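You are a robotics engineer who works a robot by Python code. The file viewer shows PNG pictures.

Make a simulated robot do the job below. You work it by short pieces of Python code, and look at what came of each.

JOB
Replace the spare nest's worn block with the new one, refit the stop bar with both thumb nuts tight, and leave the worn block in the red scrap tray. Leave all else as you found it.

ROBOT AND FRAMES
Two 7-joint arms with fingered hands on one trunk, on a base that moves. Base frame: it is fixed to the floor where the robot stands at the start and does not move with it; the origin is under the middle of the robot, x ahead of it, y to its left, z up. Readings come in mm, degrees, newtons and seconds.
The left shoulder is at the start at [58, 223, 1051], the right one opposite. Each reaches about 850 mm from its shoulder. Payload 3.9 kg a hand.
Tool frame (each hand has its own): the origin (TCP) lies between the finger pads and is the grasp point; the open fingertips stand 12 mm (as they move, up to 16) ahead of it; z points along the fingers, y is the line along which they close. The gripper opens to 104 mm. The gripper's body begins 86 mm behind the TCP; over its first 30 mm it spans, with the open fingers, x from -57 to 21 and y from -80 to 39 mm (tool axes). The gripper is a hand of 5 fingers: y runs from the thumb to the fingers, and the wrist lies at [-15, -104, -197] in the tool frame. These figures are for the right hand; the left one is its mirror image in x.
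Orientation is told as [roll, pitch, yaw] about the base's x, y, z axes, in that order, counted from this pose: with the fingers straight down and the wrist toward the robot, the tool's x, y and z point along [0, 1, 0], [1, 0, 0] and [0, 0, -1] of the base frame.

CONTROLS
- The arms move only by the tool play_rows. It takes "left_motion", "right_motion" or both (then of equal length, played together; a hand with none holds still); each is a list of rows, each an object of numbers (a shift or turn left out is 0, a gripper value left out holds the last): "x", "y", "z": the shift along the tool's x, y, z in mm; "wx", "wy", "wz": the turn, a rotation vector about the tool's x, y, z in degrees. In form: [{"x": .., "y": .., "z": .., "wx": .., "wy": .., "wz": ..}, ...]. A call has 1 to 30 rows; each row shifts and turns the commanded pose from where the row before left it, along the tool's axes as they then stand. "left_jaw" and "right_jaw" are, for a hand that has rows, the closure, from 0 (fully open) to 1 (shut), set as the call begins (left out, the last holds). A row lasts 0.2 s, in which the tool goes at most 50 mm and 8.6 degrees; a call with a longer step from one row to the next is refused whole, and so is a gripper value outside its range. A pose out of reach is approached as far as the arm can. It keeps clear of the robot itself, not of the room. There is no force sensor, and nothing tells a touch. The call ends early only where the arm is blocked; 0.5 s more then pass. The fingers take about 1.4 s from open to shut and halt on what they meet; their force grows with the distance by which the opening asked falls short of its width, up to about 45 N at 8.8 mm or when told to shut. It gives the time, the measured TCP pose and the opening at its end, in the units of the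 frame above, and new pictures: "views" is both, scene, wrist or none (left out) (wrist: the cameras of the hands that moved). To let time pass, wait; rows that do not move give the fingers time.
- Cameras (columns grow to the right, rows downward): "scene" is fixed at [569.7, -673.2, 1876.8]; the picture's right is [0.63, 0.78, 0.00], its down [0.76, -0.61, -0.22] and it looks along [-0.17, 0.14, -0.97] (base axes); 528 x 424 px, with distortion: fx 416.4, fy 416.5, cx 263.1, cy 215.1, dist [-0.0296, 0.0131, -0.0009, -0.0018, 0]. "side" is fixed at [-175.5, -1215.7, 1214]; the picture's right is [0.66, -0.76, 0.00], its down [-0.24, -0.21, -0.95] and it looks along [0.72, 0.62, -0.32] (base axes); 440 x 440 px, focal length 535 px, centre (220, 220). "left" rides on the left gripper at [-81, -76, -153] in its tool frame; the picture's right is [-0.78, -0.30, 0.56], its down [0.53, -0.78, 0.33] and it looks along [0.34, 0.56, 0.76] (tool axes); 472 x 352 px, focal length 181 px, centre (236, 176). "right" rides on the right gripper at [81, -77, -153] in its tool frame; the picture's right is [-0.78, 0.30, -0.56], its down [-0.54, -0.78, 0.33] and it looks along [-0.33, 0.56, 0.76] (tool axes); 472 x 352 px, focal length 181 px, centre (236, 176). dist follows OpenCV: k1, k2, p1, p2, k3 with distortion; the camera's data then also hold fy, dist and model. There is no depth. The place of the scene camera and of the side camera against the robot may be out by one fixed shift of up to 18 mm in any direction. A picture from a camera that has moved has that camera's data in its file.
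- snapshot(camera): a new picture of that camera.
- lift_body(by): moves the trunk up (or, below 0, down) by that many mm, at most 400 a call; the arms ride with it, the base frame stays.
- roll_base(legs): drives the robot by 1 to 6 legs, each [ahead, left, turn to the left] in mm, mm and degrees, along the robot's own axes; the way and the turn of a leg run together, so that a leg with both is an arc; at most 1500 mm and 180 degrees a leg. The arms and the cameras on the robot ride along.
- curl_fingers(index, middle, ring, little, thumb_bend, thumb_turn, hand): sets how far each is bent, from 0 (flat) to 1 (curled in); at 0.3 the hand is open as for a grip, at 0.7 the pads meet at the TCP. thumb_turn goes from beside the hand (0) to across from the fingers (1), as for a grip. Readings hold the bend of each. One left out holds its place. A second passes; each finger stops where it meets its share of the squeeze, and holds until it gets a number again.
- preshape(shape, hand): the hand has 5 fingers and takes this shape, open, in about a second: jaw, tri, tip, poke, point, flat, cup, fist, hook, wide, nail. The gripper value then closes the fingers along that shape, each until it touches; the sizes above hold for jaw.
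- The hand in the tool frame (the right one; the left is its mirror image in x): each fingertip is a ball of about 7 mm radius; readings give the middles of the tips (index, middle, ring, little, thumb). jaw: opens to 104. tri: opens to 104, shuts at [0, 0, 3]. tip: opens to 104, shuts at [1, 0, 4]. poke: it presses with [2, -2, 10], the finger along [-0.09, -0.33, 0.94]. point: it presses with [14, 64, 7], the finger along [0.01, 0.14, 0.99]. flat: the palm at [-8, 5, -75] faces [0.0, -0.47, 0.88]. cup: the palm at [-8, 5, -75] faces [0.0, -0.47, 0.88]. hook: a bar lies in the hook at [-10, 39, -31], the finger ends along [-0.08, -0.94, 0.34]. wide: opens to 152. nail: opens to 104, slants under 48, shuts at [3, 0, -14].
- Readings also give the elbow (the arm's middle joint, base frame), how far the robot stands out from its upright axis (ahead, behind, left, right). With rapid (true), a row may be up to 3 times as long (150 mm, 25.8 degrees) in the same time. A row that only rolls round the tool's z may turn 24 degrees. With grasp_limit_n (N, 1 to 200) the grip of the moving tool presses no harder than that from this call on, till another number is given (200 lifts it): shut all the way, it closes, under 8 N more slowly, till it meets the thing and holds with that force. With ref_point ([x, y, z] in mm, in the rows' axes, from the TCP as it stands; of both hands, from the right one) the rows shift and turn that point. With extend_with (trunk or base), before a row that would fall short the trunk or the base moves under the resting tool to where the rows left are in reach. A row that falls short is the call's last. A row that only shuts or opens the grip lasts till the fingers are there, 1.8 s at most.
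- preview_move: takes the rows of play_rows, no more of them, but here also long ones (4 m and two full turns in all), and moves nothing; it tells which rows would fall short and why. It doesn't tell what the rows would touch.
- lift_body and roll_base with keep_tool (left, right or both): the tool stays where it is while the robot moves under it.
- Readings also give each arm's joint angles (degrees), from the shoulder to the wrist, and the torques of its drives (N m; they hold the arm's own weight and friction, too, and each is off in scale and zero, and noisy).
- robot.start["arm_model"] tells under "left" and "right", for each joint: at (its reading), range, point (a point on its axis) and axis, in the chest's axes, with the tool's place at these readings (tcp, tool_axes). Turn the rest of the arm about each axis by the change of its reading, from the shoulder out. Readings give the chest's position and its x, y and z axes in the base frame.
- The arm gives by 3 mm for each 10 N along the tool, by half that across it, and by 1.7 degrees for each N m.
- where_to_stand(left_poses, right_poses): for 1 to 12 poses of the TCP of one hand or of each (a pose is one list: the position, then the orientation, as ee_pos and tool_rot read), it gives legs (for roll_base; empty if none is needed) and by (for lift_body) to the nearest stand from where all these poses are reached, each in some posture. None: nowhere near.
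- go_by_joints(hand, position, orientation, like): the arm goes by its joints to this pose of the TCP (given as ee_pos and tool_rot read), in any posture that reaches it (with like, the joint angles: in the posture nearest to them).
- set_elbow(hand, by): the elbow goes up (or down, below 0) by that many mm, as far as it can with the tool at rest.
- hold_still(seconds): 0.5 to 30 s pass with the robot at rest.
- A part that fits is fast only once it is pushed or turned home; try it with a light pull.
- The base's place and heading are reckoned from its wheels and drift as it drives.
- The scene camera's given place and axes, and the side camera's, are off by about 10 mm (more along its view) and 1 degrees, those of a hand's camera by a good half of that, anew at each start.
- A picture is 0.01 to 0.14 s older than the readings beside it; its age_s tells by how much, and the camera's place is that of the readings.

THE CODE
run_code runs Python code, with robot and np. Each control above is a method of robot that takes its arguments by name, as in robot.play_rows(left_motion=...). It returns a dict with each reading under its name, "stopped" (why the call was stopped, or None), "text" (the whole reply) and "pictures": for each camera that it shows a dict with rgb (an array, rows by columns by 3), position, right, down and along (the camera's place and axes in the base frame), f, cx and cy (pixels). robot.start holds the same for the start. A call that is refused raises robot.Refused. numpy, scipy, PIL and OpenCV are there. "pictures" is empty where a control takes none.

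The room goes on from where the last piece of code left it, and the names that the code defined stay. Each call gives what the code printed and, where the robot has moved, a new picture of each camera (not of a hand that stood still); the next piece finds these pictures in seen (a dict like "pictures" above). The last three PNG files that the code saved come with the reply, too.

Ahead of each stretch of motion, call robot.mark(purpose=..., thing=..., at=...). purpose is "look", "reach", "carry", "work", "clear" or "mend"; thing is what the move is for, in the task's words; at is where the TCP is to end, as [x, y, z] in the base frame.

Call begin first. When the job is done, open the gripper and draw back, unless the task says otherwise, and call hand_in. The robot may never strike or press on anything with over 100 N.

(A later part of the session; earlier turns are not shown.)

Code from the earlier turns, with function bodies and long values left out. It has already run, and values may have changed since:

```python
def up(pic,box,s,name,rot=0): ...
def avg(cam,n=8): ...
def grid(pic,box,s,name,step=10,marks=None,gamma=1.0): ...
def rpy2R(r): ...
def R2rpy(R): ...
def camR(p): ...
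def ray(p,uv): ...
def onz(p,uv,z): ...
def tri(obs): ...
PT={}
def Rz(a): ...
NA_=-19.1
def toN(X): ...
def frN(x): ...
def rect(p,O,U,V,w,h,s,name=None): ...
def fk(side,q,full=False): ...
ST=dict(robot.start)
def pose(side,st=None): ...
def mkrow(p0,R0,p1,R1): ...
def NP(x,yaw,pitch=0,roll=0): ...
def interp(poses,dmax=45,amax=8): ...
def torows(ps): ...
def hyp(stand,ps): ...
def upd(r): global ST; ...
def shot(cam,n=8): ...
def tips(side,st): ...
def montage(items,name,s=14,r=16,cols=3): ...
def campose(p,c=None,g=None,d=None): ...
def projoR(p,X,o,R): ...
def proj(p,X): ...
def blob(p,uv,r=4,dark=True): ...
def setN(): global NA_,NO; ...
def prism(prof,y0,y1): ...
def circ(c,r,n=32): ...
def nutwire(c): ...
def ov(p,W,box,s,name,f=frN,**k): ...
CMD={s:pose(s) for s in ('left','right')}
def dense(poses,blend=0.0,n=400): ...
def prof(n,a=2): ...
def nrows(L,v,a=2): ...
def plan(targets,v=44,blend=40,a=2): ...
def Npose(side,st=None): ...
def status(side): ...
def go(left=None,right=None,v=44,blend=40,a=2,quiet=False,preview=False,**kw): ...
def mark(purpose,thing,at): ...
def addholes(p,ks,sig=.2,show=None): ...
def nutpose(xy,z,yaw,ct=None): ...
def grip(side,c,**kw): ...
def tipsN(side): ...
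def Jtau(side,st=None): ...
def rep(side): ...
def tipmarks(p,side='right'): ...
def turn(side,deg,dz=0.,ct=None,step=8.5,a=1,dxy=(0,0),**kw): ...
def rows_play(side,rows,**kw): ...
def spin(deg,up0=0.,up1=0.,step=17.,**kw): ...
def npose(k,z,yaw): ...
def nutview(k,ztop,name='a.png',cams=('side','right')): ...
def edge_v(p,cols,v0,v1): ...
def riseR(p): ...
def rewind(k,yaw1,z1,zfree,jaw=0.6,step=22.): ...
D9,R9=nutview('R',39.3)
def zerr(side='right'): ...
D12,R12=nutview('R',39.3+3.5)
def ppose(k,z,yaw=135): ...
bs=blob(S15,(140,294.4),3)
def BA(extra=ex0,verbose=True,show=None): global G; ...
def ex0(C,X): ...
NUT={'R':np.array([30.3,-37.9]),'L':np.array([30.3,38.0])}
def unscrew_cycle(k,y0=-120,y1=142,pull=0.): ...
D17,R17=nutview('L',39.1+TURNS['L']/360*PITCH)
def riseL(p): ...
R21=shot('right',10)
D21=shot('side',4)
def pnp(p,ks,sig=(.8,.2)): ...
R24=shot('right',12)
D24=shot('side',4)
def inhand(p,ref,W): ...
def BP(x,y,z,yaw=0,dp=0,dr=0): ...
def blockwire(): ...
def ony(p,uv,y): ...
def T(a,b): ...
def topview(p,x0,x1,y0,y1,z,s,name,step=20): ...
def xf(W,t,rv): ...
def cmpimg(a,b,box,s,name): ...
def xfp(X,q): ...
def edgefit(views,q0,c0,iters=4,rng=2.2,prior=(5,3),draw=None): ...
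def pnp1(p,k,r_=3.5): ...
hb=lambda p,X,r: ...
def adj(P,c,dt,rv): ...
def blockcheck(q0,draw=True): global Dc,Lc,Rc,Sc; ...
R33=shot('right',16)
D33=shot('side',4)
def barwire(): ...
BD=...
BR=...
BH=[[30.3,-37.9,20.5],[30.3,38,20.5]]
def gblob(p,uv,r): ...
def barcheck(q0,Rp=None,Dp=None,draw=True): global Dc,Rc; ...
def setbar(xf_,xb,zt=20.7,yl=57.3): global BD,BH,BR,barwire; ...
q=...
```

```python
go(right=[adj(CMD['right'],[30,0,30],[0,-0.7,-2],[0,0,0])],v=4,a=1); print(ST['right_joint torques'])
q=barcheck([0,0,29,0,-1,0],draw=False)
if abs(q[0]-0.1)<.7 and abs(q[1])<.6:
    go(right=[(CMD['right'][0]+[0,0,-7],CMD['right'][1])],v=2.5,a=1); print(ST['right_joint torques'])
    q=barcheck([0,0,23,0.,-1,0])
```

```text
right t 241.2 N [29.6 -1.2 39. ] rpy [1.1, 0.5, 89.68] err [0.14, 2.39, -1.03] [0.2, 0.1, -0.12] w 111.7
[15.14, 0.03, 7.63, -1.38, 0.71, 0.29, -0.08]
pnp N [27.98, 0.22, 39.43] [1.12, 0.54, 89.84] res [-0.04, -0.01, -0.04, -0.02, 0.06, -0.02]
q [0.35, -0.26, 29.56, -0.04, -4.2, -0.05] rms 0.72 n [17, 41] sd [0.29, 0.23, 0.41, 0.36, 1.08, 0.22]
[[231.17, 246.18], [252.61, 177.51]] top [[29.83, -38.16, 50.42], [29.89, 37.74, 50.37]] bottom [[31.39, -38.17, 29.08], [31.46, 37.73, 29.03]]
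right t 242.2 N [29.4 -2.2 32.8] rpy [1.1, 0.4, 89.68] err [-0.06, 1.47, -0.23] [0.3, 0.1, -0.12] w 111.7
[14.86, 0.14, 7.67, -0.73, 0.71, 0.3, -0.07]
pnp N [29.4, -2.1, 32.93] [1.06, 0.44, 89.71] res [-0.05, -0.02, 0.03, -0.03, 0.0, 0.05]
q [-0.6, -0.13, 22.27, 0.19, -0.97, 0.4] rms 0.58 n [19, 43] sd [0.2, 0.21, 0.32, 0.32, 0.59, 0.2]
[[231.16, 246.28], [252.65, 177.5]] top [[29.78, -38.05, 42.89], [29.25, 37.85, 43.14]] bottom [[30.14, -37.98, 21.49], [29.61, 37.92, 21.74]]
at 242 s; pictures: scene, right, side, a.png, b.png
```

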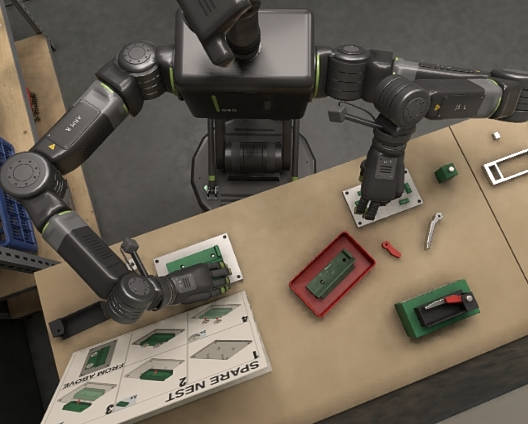

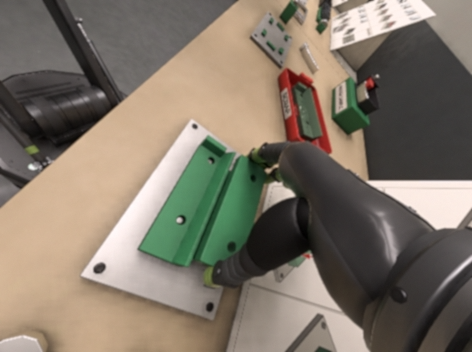

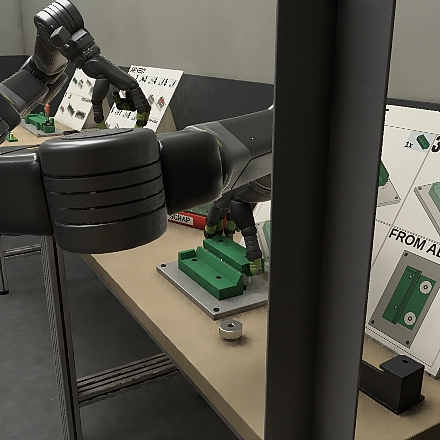

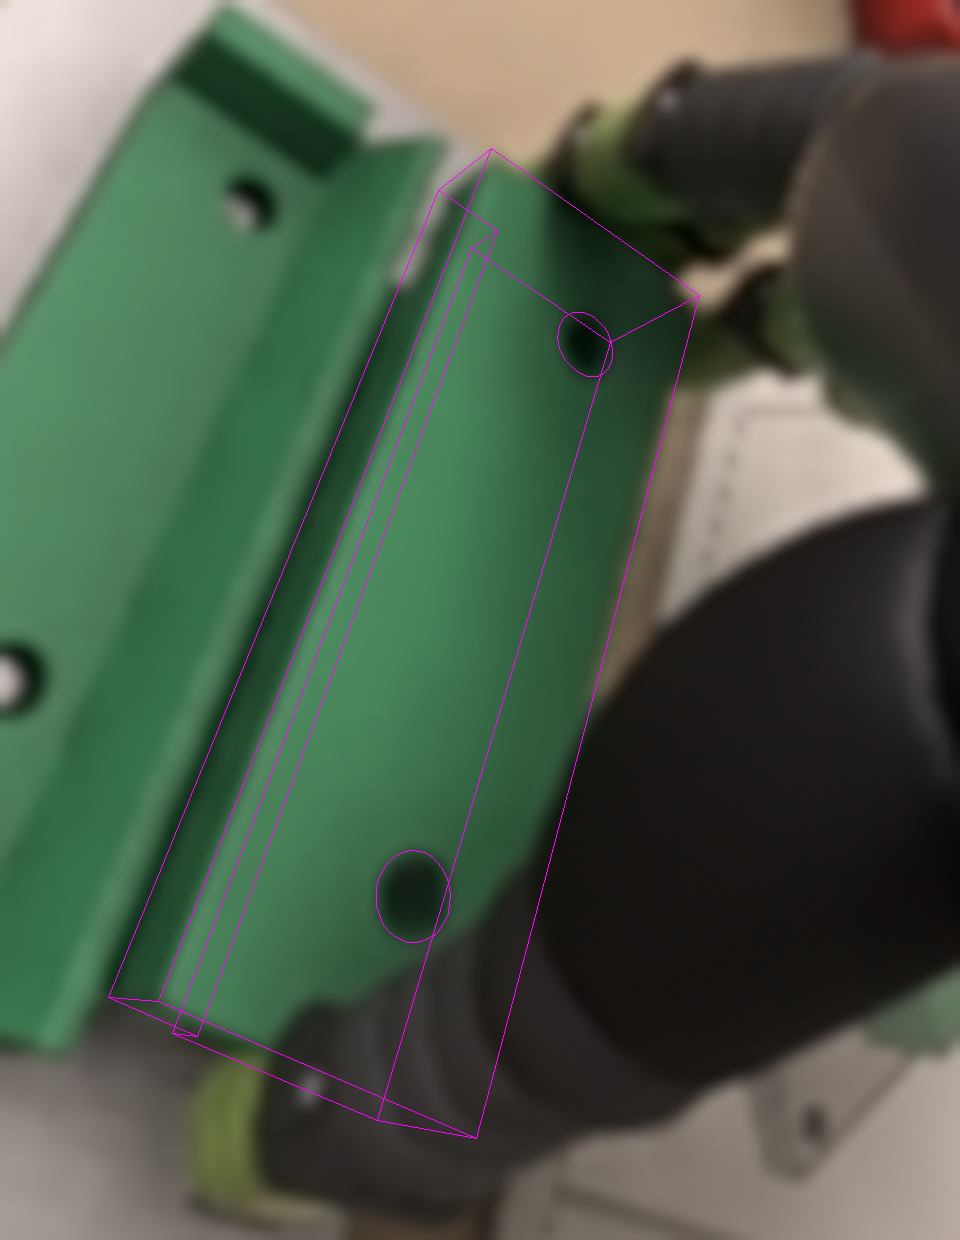

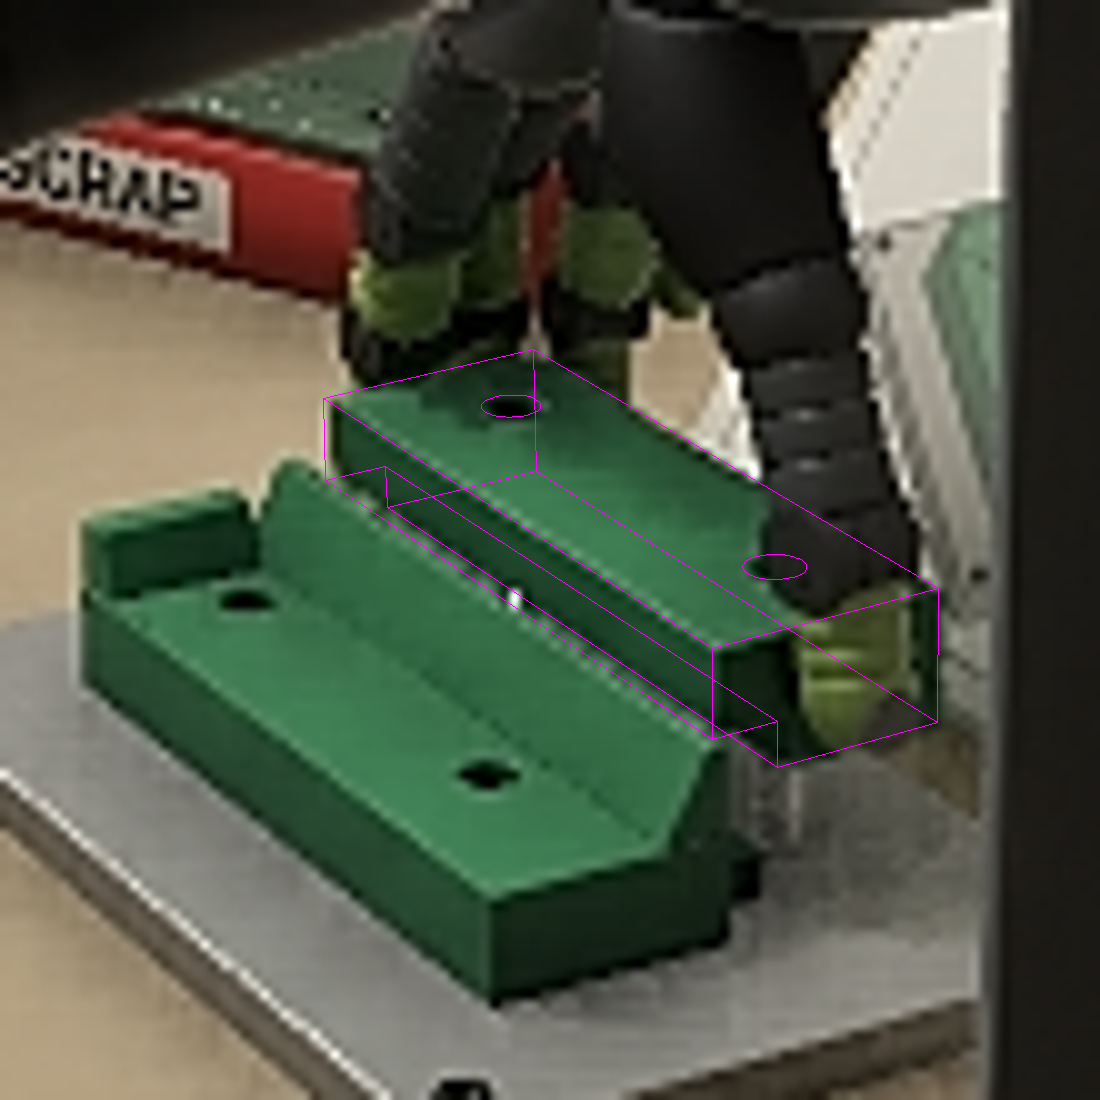

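```python
go(right=[adj(CMD['right'],[30,0,22],[0.3,0,-24.3],[0,0,0])],v=5,a=1); print(ST['right_joint torques'])
R35=shot('right',12);D35=shot('side',4); pnp(R35,['NA','NC','ND'])
ov(R35,barwire(),(180,135,300,290),8,'a.png'); ov(D35,barwire(),(170,220,280,310),11,'b.png')
```

```text
right t 243.6 N [28.5 -2.5 12.2] rpy [1.0, 0.5, 89.68] err [-1.21, 1.17, 3.47] [0.2, -0.0, -0.12] w 111.7
[12.69, -0.66, 6.12, -0.24, 0.57, 0.31, 0.0]
pnp N [28.27, -2.67, 13.32] [1.0, 0.55, 89.72] res [-0.02, -0.03, -0.01, -0.02, 0.03, 0.03]
at 244 s; pictures: scene, right, side, a.png, b.png
```

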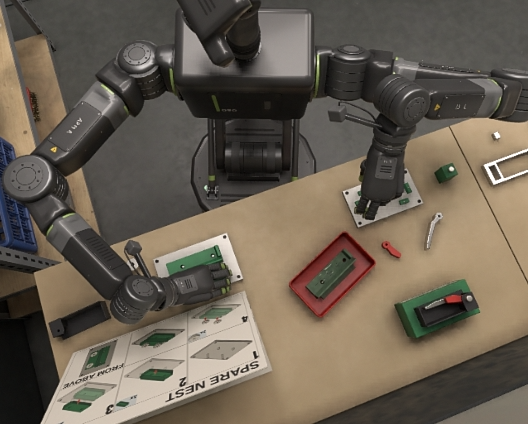

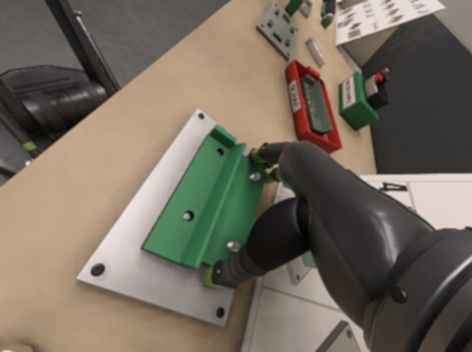

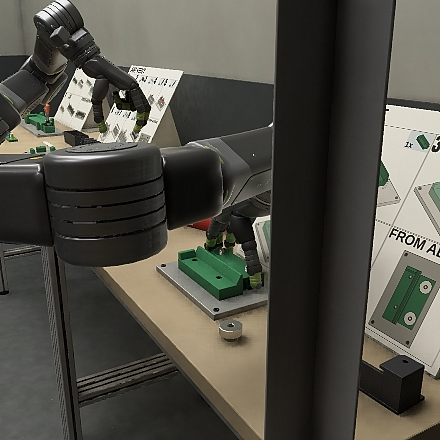

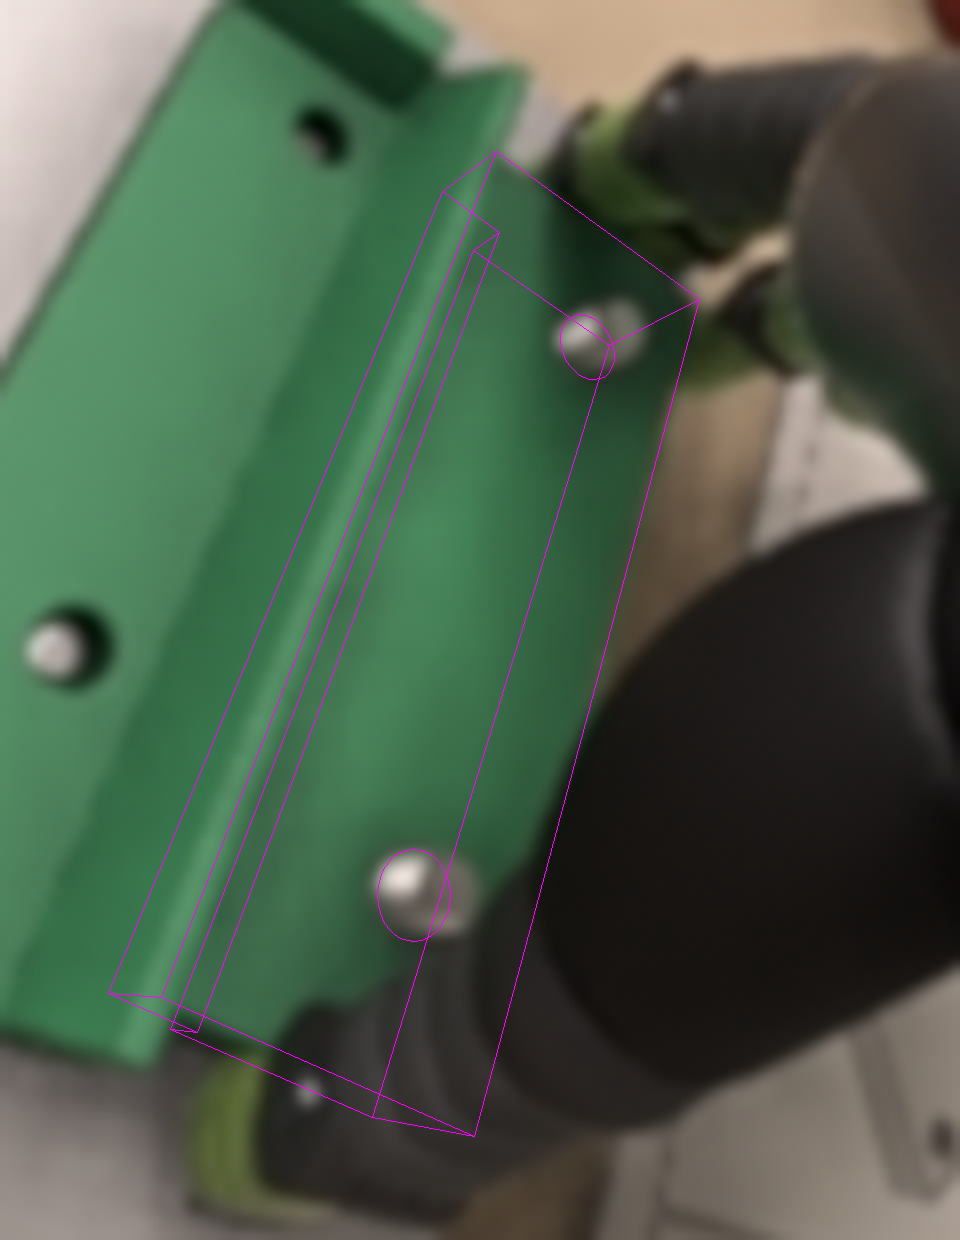

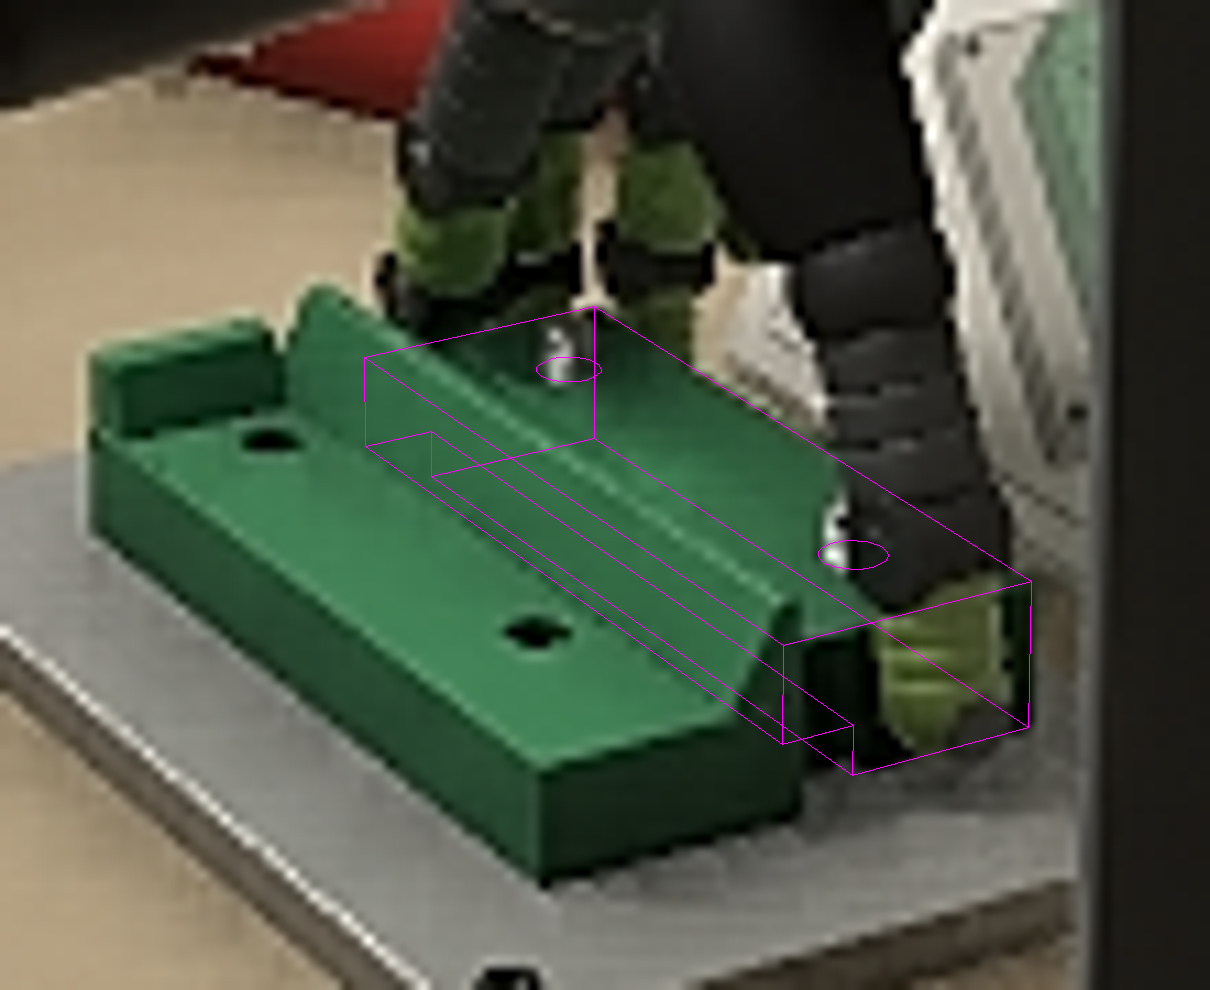

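```python
mark('clear','stop bar',frN([20,-40,75]))
go(right=[(CMD['right'][0]+[0,0,3.0],CMD['right'][1])],v=1.6,a=1,right_jaw=0.12,quiet=True)
p,R=CMD['right']
go(right=[(p+[0,0,50],R),NP([20,-70,80],108)],v=35,blend=25)
R36=shot('right',12);D36=shot('side',4);S36=shot('scene',4)
PARK={k:toN(PT['park'+k])[:2] for k in 'RL'}; print(PARK,blob(S36,(140,294.4),3),bs)
mark('reach','right thumb nut',ppose('R',4.6,140)[0])
upd(robot.preshape(shape='tri',hand='right'))
BIAS=np.array([.8,-.7,0])
go(right=[ppose('R',60,138),ppose('R',24,140)],v=35,blend=25,right_jaw=0.57)
R37=shot('right',12); 
b=blob(R37,proj(R37,PT['parkR']),6); print(b,proj(R37,PT['parkR']),toN(onz(R37,b,PT['parkR'][2])))
ov(D36,barwire()+[circ([30.3,y,27.7],4) for y in (-37.9,38)],(170,220,280,310),11,'b.png'); montage([(R37,b,[proj(R37,circ(PT['parkR'],15))]+tipmarks(R37))],'a.png',s=10,r=45,cols=1)
```

```text
right t 246.4 N [ 17.9 -68.7  80. ] rpy [-0.1, -0.3, 107.78] err [-2.12, 1.34, 0.03] [0.32, -0.0, -0.22] w 133.5
{'R': array([  12.6, -143.7]), 'L': array([ -62.8, -142.2])} (137.6121601208459, 297.9841389728097) (140.18924260228607, 294.37463946159596)
right t 249.3 N [  12.2 -143.2   22.2] rpy [0.3, -0.4, 139.98] err [-1.18, 1.23, -1.77] [0.03, 0.5, -0.01] w 42.9
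(228.11369003990555, 216.3580503298314) [228.7 215.7] [  13.1 -144.6    6.4]
at 249 s; pictures: scene, right, side, b.png, a.png
```

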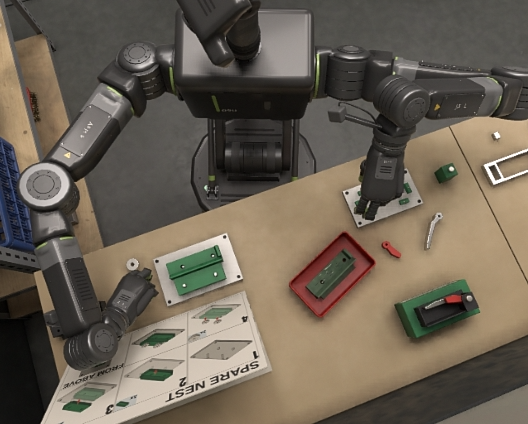

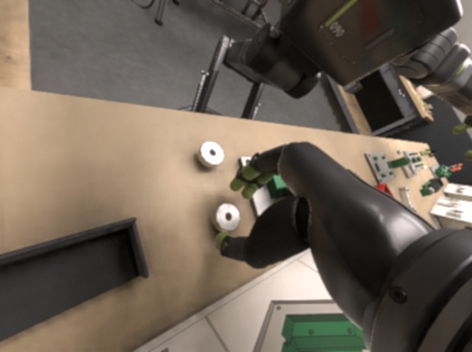

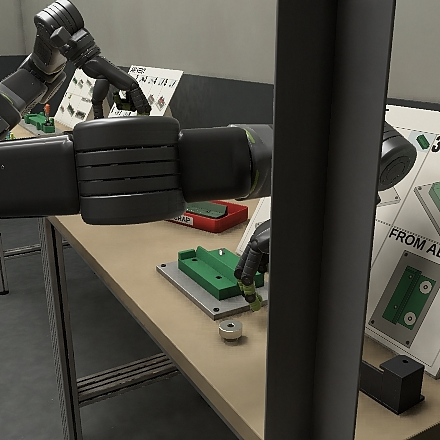

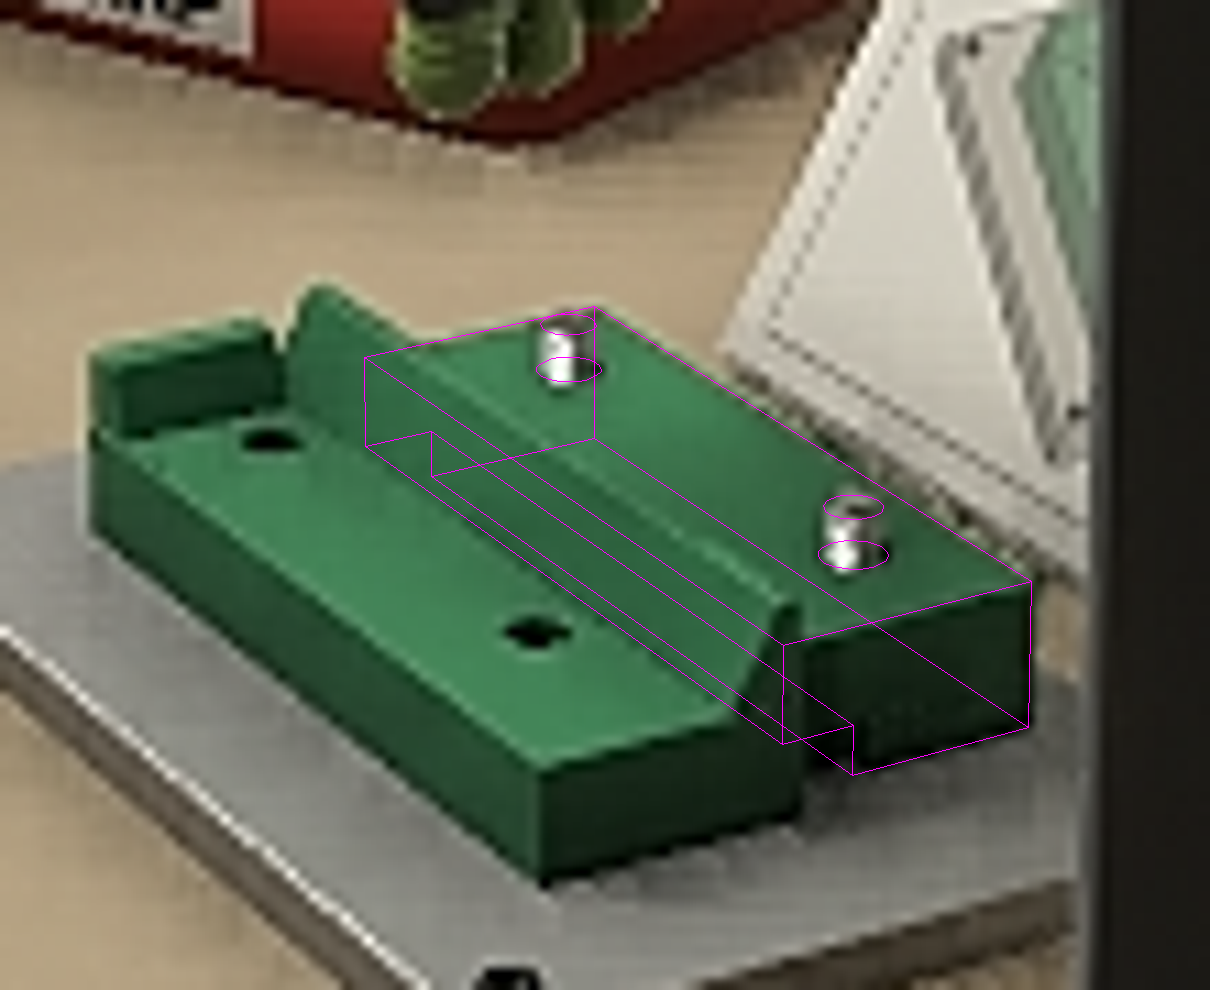

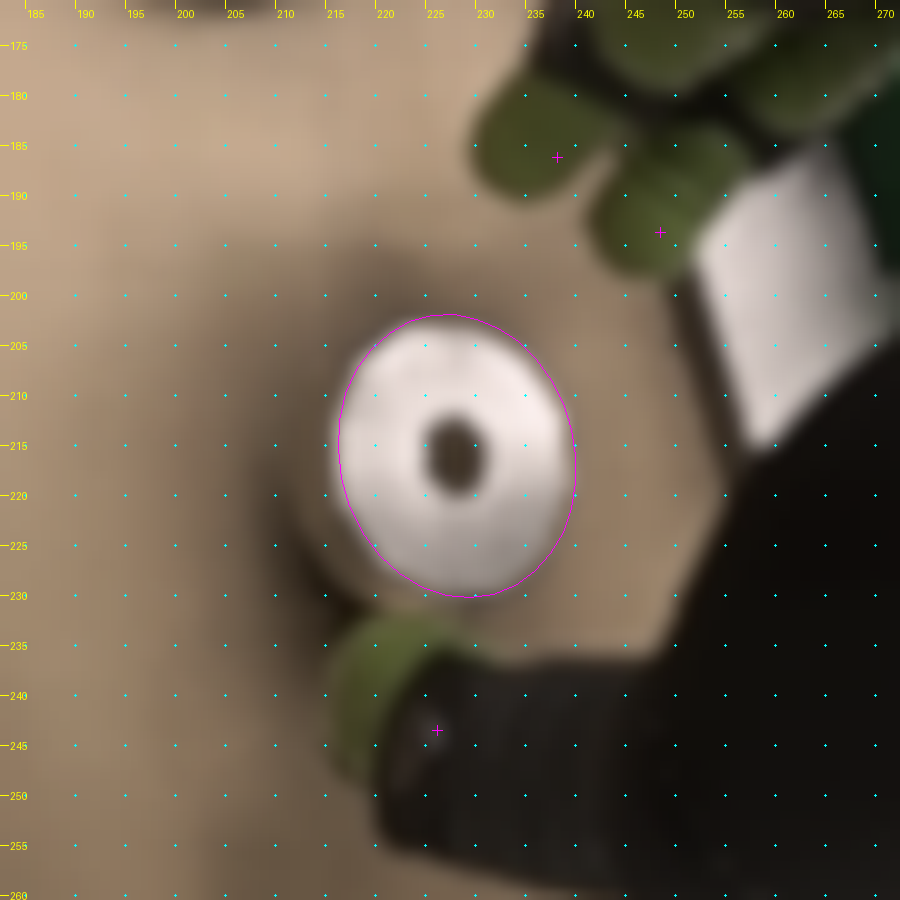

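```python
BIAS=np.array([1.3,-1.5,0])
go(right=[ppose('R',4.8,140)],v=10,a=1)
grip('right',1.0,grasp_limit_n=12); rep('right'); R38=shot('right',10); print(blob(R38,(236,210),6))
mark('carry','right thumb nut',npose('R',44,140)[0])
go(right=[ppose('R',68,140),npose('R',68,140),npose('R',48.5,140)],v=32,blend=18); rep('right')
R39=shot('right',14);D39=shot('side',4); pnp(R39,['NC','ND']); b=blob(R39,(236,210),6); print(b)
nutview('R',50)
```

```text
right t 250.2 N [  10.8 -143.     3.2] rpy [0.2, -0.3, 139.88] err [-3.1, 2.16, -1.57] [0.04, 0.36, -0.12] w 43.2
right t 251.6 N [  11. -143.    3.] rpy [0.2, -0.3, 139.78] err [-2.92, 2.22, -1.77] [0.04, 0.36, -0.22] w 18.0
  tips [[10.7, 14.7, 4.8], [-9.4, 17.4, 3.9], [0.1, -21.3, 2.7]] 
  N [[-7.2, -141.6, -1.7], [3.7, -124.6, -0.8], [27.2, -156.8, 0.2]] 
  tq [16.64, -0.86, 5.34, -1.06, 0.53, -0.55, 0.03] q [107.4, 29.7, -104.8, 55.3, 128.2, -111.6, -132.5]
(237.65266198788584, 212.37983616816788)
right t 253.7 N [ 31.2 -37.3  48.4] rpy [0.3, -0.3, 139.88] err [-0.37, 2.13, -0.07] [-0.04, 0.42, -0.12] w 17.7
  tips [[9.0, 14.2, 5.1], [-9.8, 17.1, 4.4], [-0.4, -21.2, 3.3]] 
  N [[14.5, -35.0, 43.5], [24.4, -18.8, 44.1], [47.7, -50.6, 45.0]] 
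  tq [17.0, 0.53, 5.88, -1.89, 0.63, -0.37, 0.03] q [114.2, 21.4, -107.2, 61.2, 139.1, -106.6, -119.8]
pnp N [30.63, -37.15, 48.87] [0.34, -0.32, 139.93] res [-0.03, -0.03, 0.03, 0.0]
(237.98565255457962, 211.74657553591095)
at 254 s; pictures: scene, right, side, a.png
```

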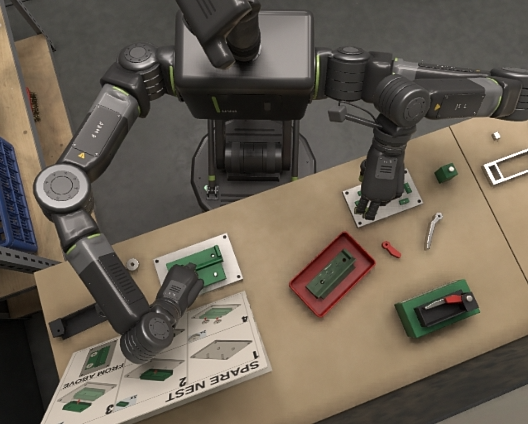

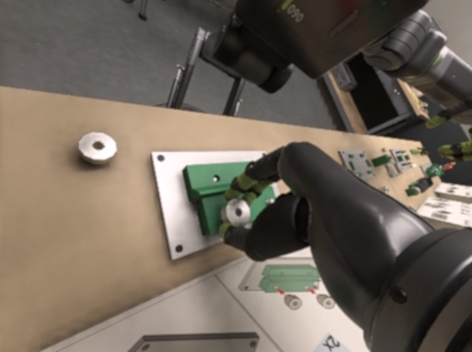

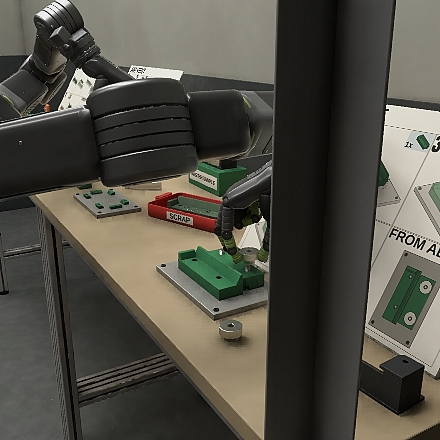

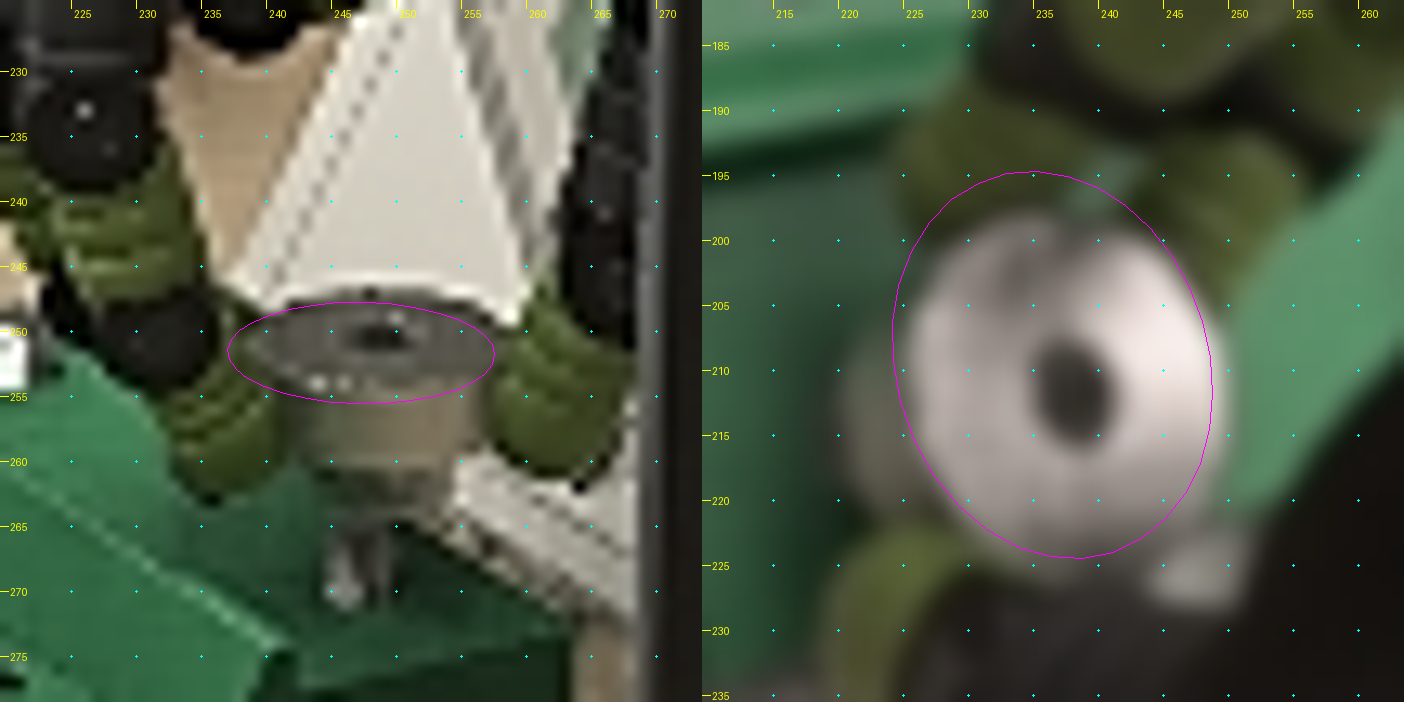

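```python
def nutfit(Rp,Dp,c0):
    "top centre from the hole in both pictures"
    uv=proj(Dp,frN(c0)); bd=blob(Dp,uv,3.2); br=blob(Rp,(237,211),6)
    X=tri([(Rp,br),(Dp,bd)]); tp,tR=Rp['tcp']
    print('D',np.round(bd,2).tolist(),'R',np.round(br,2).tolist(),'nut',toN(X).round(2).tolist(),'in tool',((X-tp)@tR).round(2).tolist(),'res',(proj(Dp,X)-bd).round(2).tolist(),(proj(Rp,X)-br).round(2).tolist())
    return toN(X)
for Rp,Dp,ks,c in ((R12,D12,['NC','ND'],[30.3,-37.9,42.6]),(R9,D9,['NC','ND'],[30.3,-37.9,41]),(R17,D17,['NC','ND'],[30.3,38,41.8])):
    pnp(Rp,ks); nutfit(Rp,Dp,c)
c=nutfit(R39,D39,[33,-38.5,52])
def nutwire(c): c=np.array(c,float); return [circ(c,14.5),circ(c-[0,0,10.5],14.8),circ(c-[0,0,18.5],8.5),circ(c,4)]
montage([(p,proj(p,frN(c-[0,0,6])),[proj(p,frN(w)) for w in nutwire(c)+[circ([30.3,-37.9,27.7],4)]]) for p in (D39,R39)],'a.png',s=16,r=22,cols=2)
```

```text
pnp N [31.26, -37.8, 43.48] [0.11, -0.32, 119.87] res [-0.0, -0.02, 0.02, -0.0]
D [247.07, 256.47] R [234.68, 210.43] nut [29.55, -38.51, 42.69] in tool [1.83, 0.24, 0.79] res [-0.06, -0.02] [-0.01, 0.09]
pnp N [30.83, -36.4, 41.85] [-0.24, -0.14, 119.79] res [0.02, 0.03, -0.0, -0.04]
D [247.33, 257.52] R [235.2, 211.12] nut [29.55, -38.8, 41.19] in tool [2.3, -1.45, 0.65] res [-0.21, -0.06] [-0.05, 0.32]
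pnp N [28.39, 37.93, 40.9] [-0.18, -0.25, 141.83] res [-0.03, -0.0, 0.03, -0.02]
D [221.19, 240.98] R [236.31, 211.72] nut [29.88, 37.36, 41.75] in tool [-0.47, -1.52, -0.86] res [-0.06, -0.04] [-0.07, 0.1]
D [248.85, 250.55] R [237.99, 211.75] nut [32.55, -38.35, 51.43] in tool [-0.3, -2.23, -2.57] res [-0.1, -0.07] [-0.11, 0.15]
at 254 s; pictures: a.png
```

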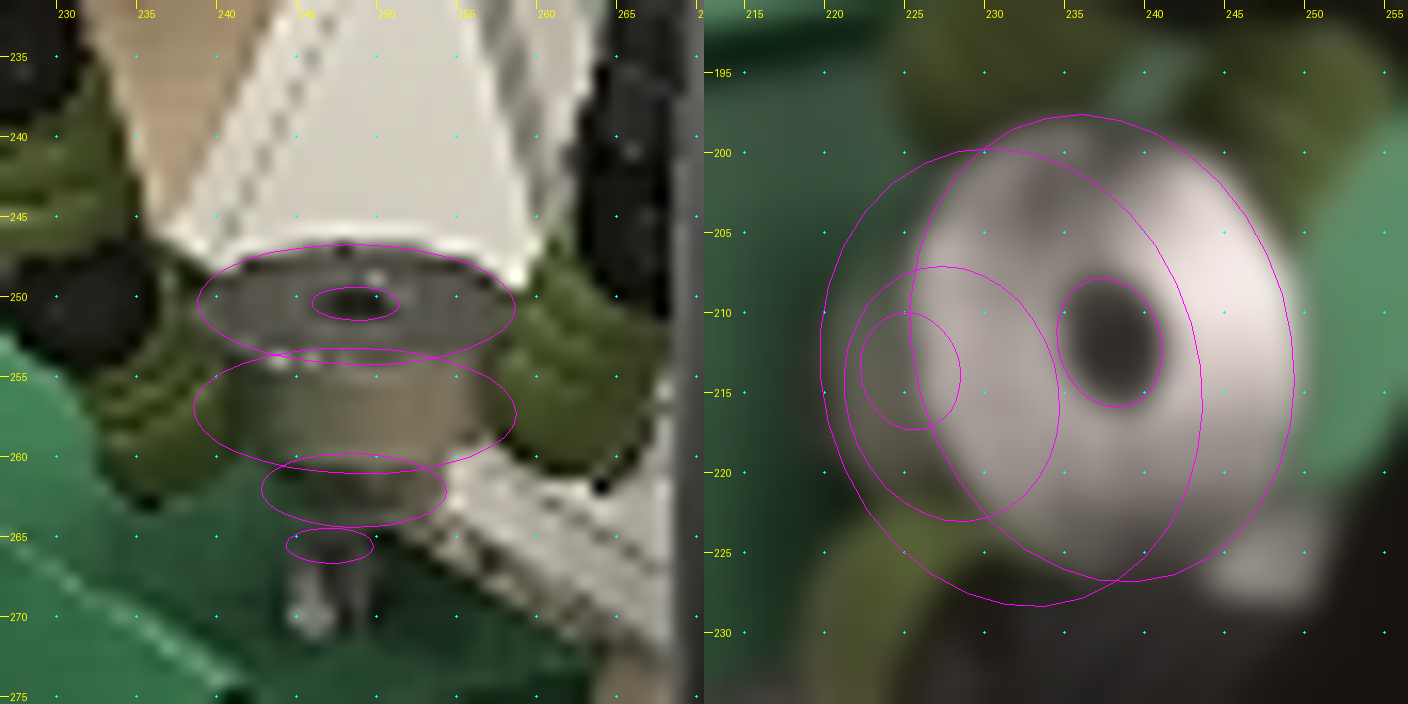

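```python
REFN={'R':np.array([29.65,-38.55]),'L':np.array([29.8,37.35])}
def nutcheck(k,z,draw=False):
    global Rc,Dc
    Rc=shot('right',12);Dc=shot('side',4); pnp(Rc,['NC','ND']); c=nutfit(Rc,Dc,[*NUT[k],z]); e=c[:2]-REFN[k]; print('  off',e.round(2).tolist(),'top',round(c[2],2))
    if draw: montage([(p,proj(p,frN(c-[0,0,6])),[proj(p,frN(w)) for w in nutwire([*NUT[k],c[2]])[:3]]) for p in (Dc,Rc)],'a.png',s=16,r=22,cols=2)
    return e,c[2]
def shift(side,d,v=4,**kw): return go(**{side:[(CMD[side][0]+Rz(NA_)@np.array(d,float),CMD[side][1])]},v=v,a=1,**kw)
shift('right',[-2.9,-0.25,-3.6]); e,z=nutcheck('R',47.8)
if np.abs(e).max()>.45:
    shift('right',[-e[0],-e[1],min(0,47.0-z)]); e,z=nutcheck('R',47,True)
```

```text
right t 254.6 N [ 27.7 -38.1  45. ] rpy [0.2, -0.2, 139.78] err [-1.0, 1.55, 0.13] [-0.02, 0.28, -0.22] w 17.1
pnp N [27.94, -38.48, 44.98] [0.19, -0.17, 139.87] res [-0.03, 0.0, 0.02, 0.01]
D [247.17, 253.55] R [237.88, 212.28] nut [29.13, -39.2, 47.7] in tool [-0.21, -1.37, -2.72] res [-0.09, -0.06] [-0.09, 0.13]
  off [-0.52, -0.65] top 47.7
right t 255.2 N [ 28.5 -38.3  42.1] rpy [0.3, -0.2, 139.78] err [-0.69, 0.67, -2.07] [-0.1, 0.35, -0.22] w 17.2
pnp N [28.2, -38.64, 42.17] [0.31, -0.19, 139.84] res [-0.03, -0.01, 0.02, -0.0]
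D [247.14, 254.58] R [237.74, 212.9] nut [29.6, -38.91, 45.71] in tool [-0.68, -1.23, -3.56] res [0.07, 0.05] [0.08, -0.1]
  off [-0.05, -0.36] top 45.71
at 255 s; pictures: scene, right, side, a.png
```

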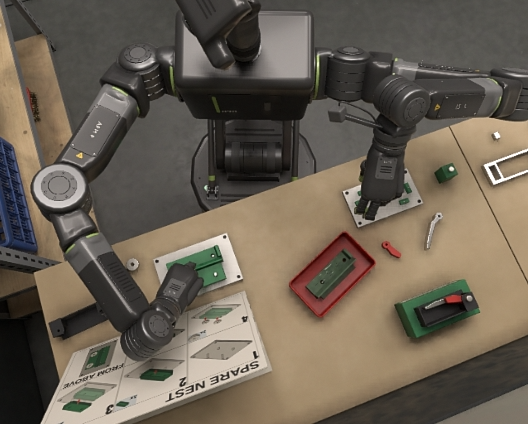

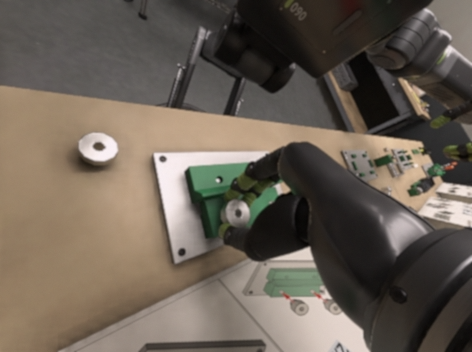

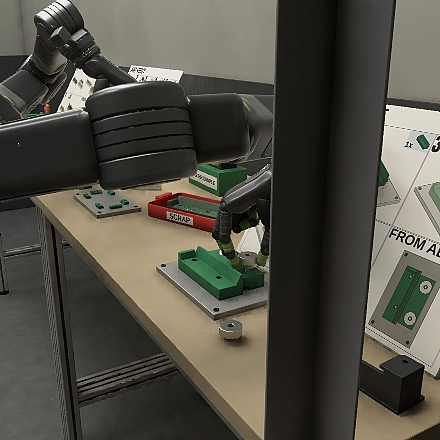

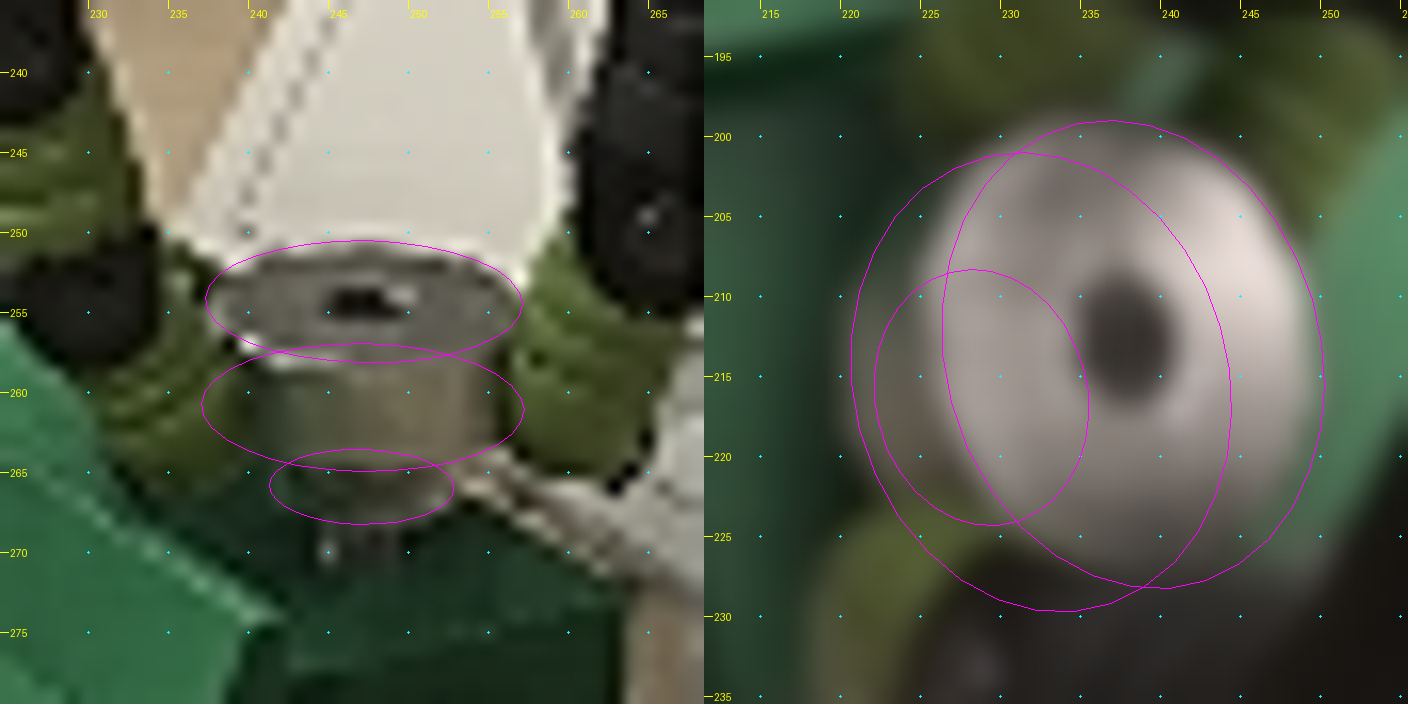

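```python
mark('work','right thumb nut',npose('R',41,-118)[0])
shift('right',[0,0,-2.6],quiet=True)
turn('right',-258,-1.0,ct=np.array([-1.0,-1.0,0])); rep('right'); IN={'R':258,'L':0}
D40,R40=nutview('R',44.6); print(riseR(D40))
shift('right',[0,0,3.2]); print(ST['right_joint torques'])
D41,R41=nutview('R',44.6,'b.png')
```

```text
right t 262.9 N [ 32.3 -40.   41.8] rpy [0.4, -0.3, -118.32] err [1.26, 0.27, 1.23] [-0.45, -0.21, -0.31] w 16.6
  tips [[9.2, 13.7, 4.7], [-8.5, 17.0, 3.6], [0.2, -21.1, 2.9]] 
  N [[33.9, -56.4, 37.3], [16.8, -50.9, 38.3], [42.5, -21.5, 38.8]] 
  tq [13.33, 1.34, 3.49, -1.79, 0.62, -1.68, -0.11] q [129.2, 11.1, -124.0, 85.5, 108.8, -102.6, 157.6]
16.9554076648313
right t 263.3 N [ 32.1 -39.8  42.3] rpy [0.2, -0.3, -118.32] err [1.09, 0.42, -1.47] [-0.36, -0.03, -0.32] w 16.5
[15.48, 1.46, 4.77, -1.69, 0.84, -2.1, -0.15]
at 263 s; pictures: scene, right, side, a.png, b.png
```

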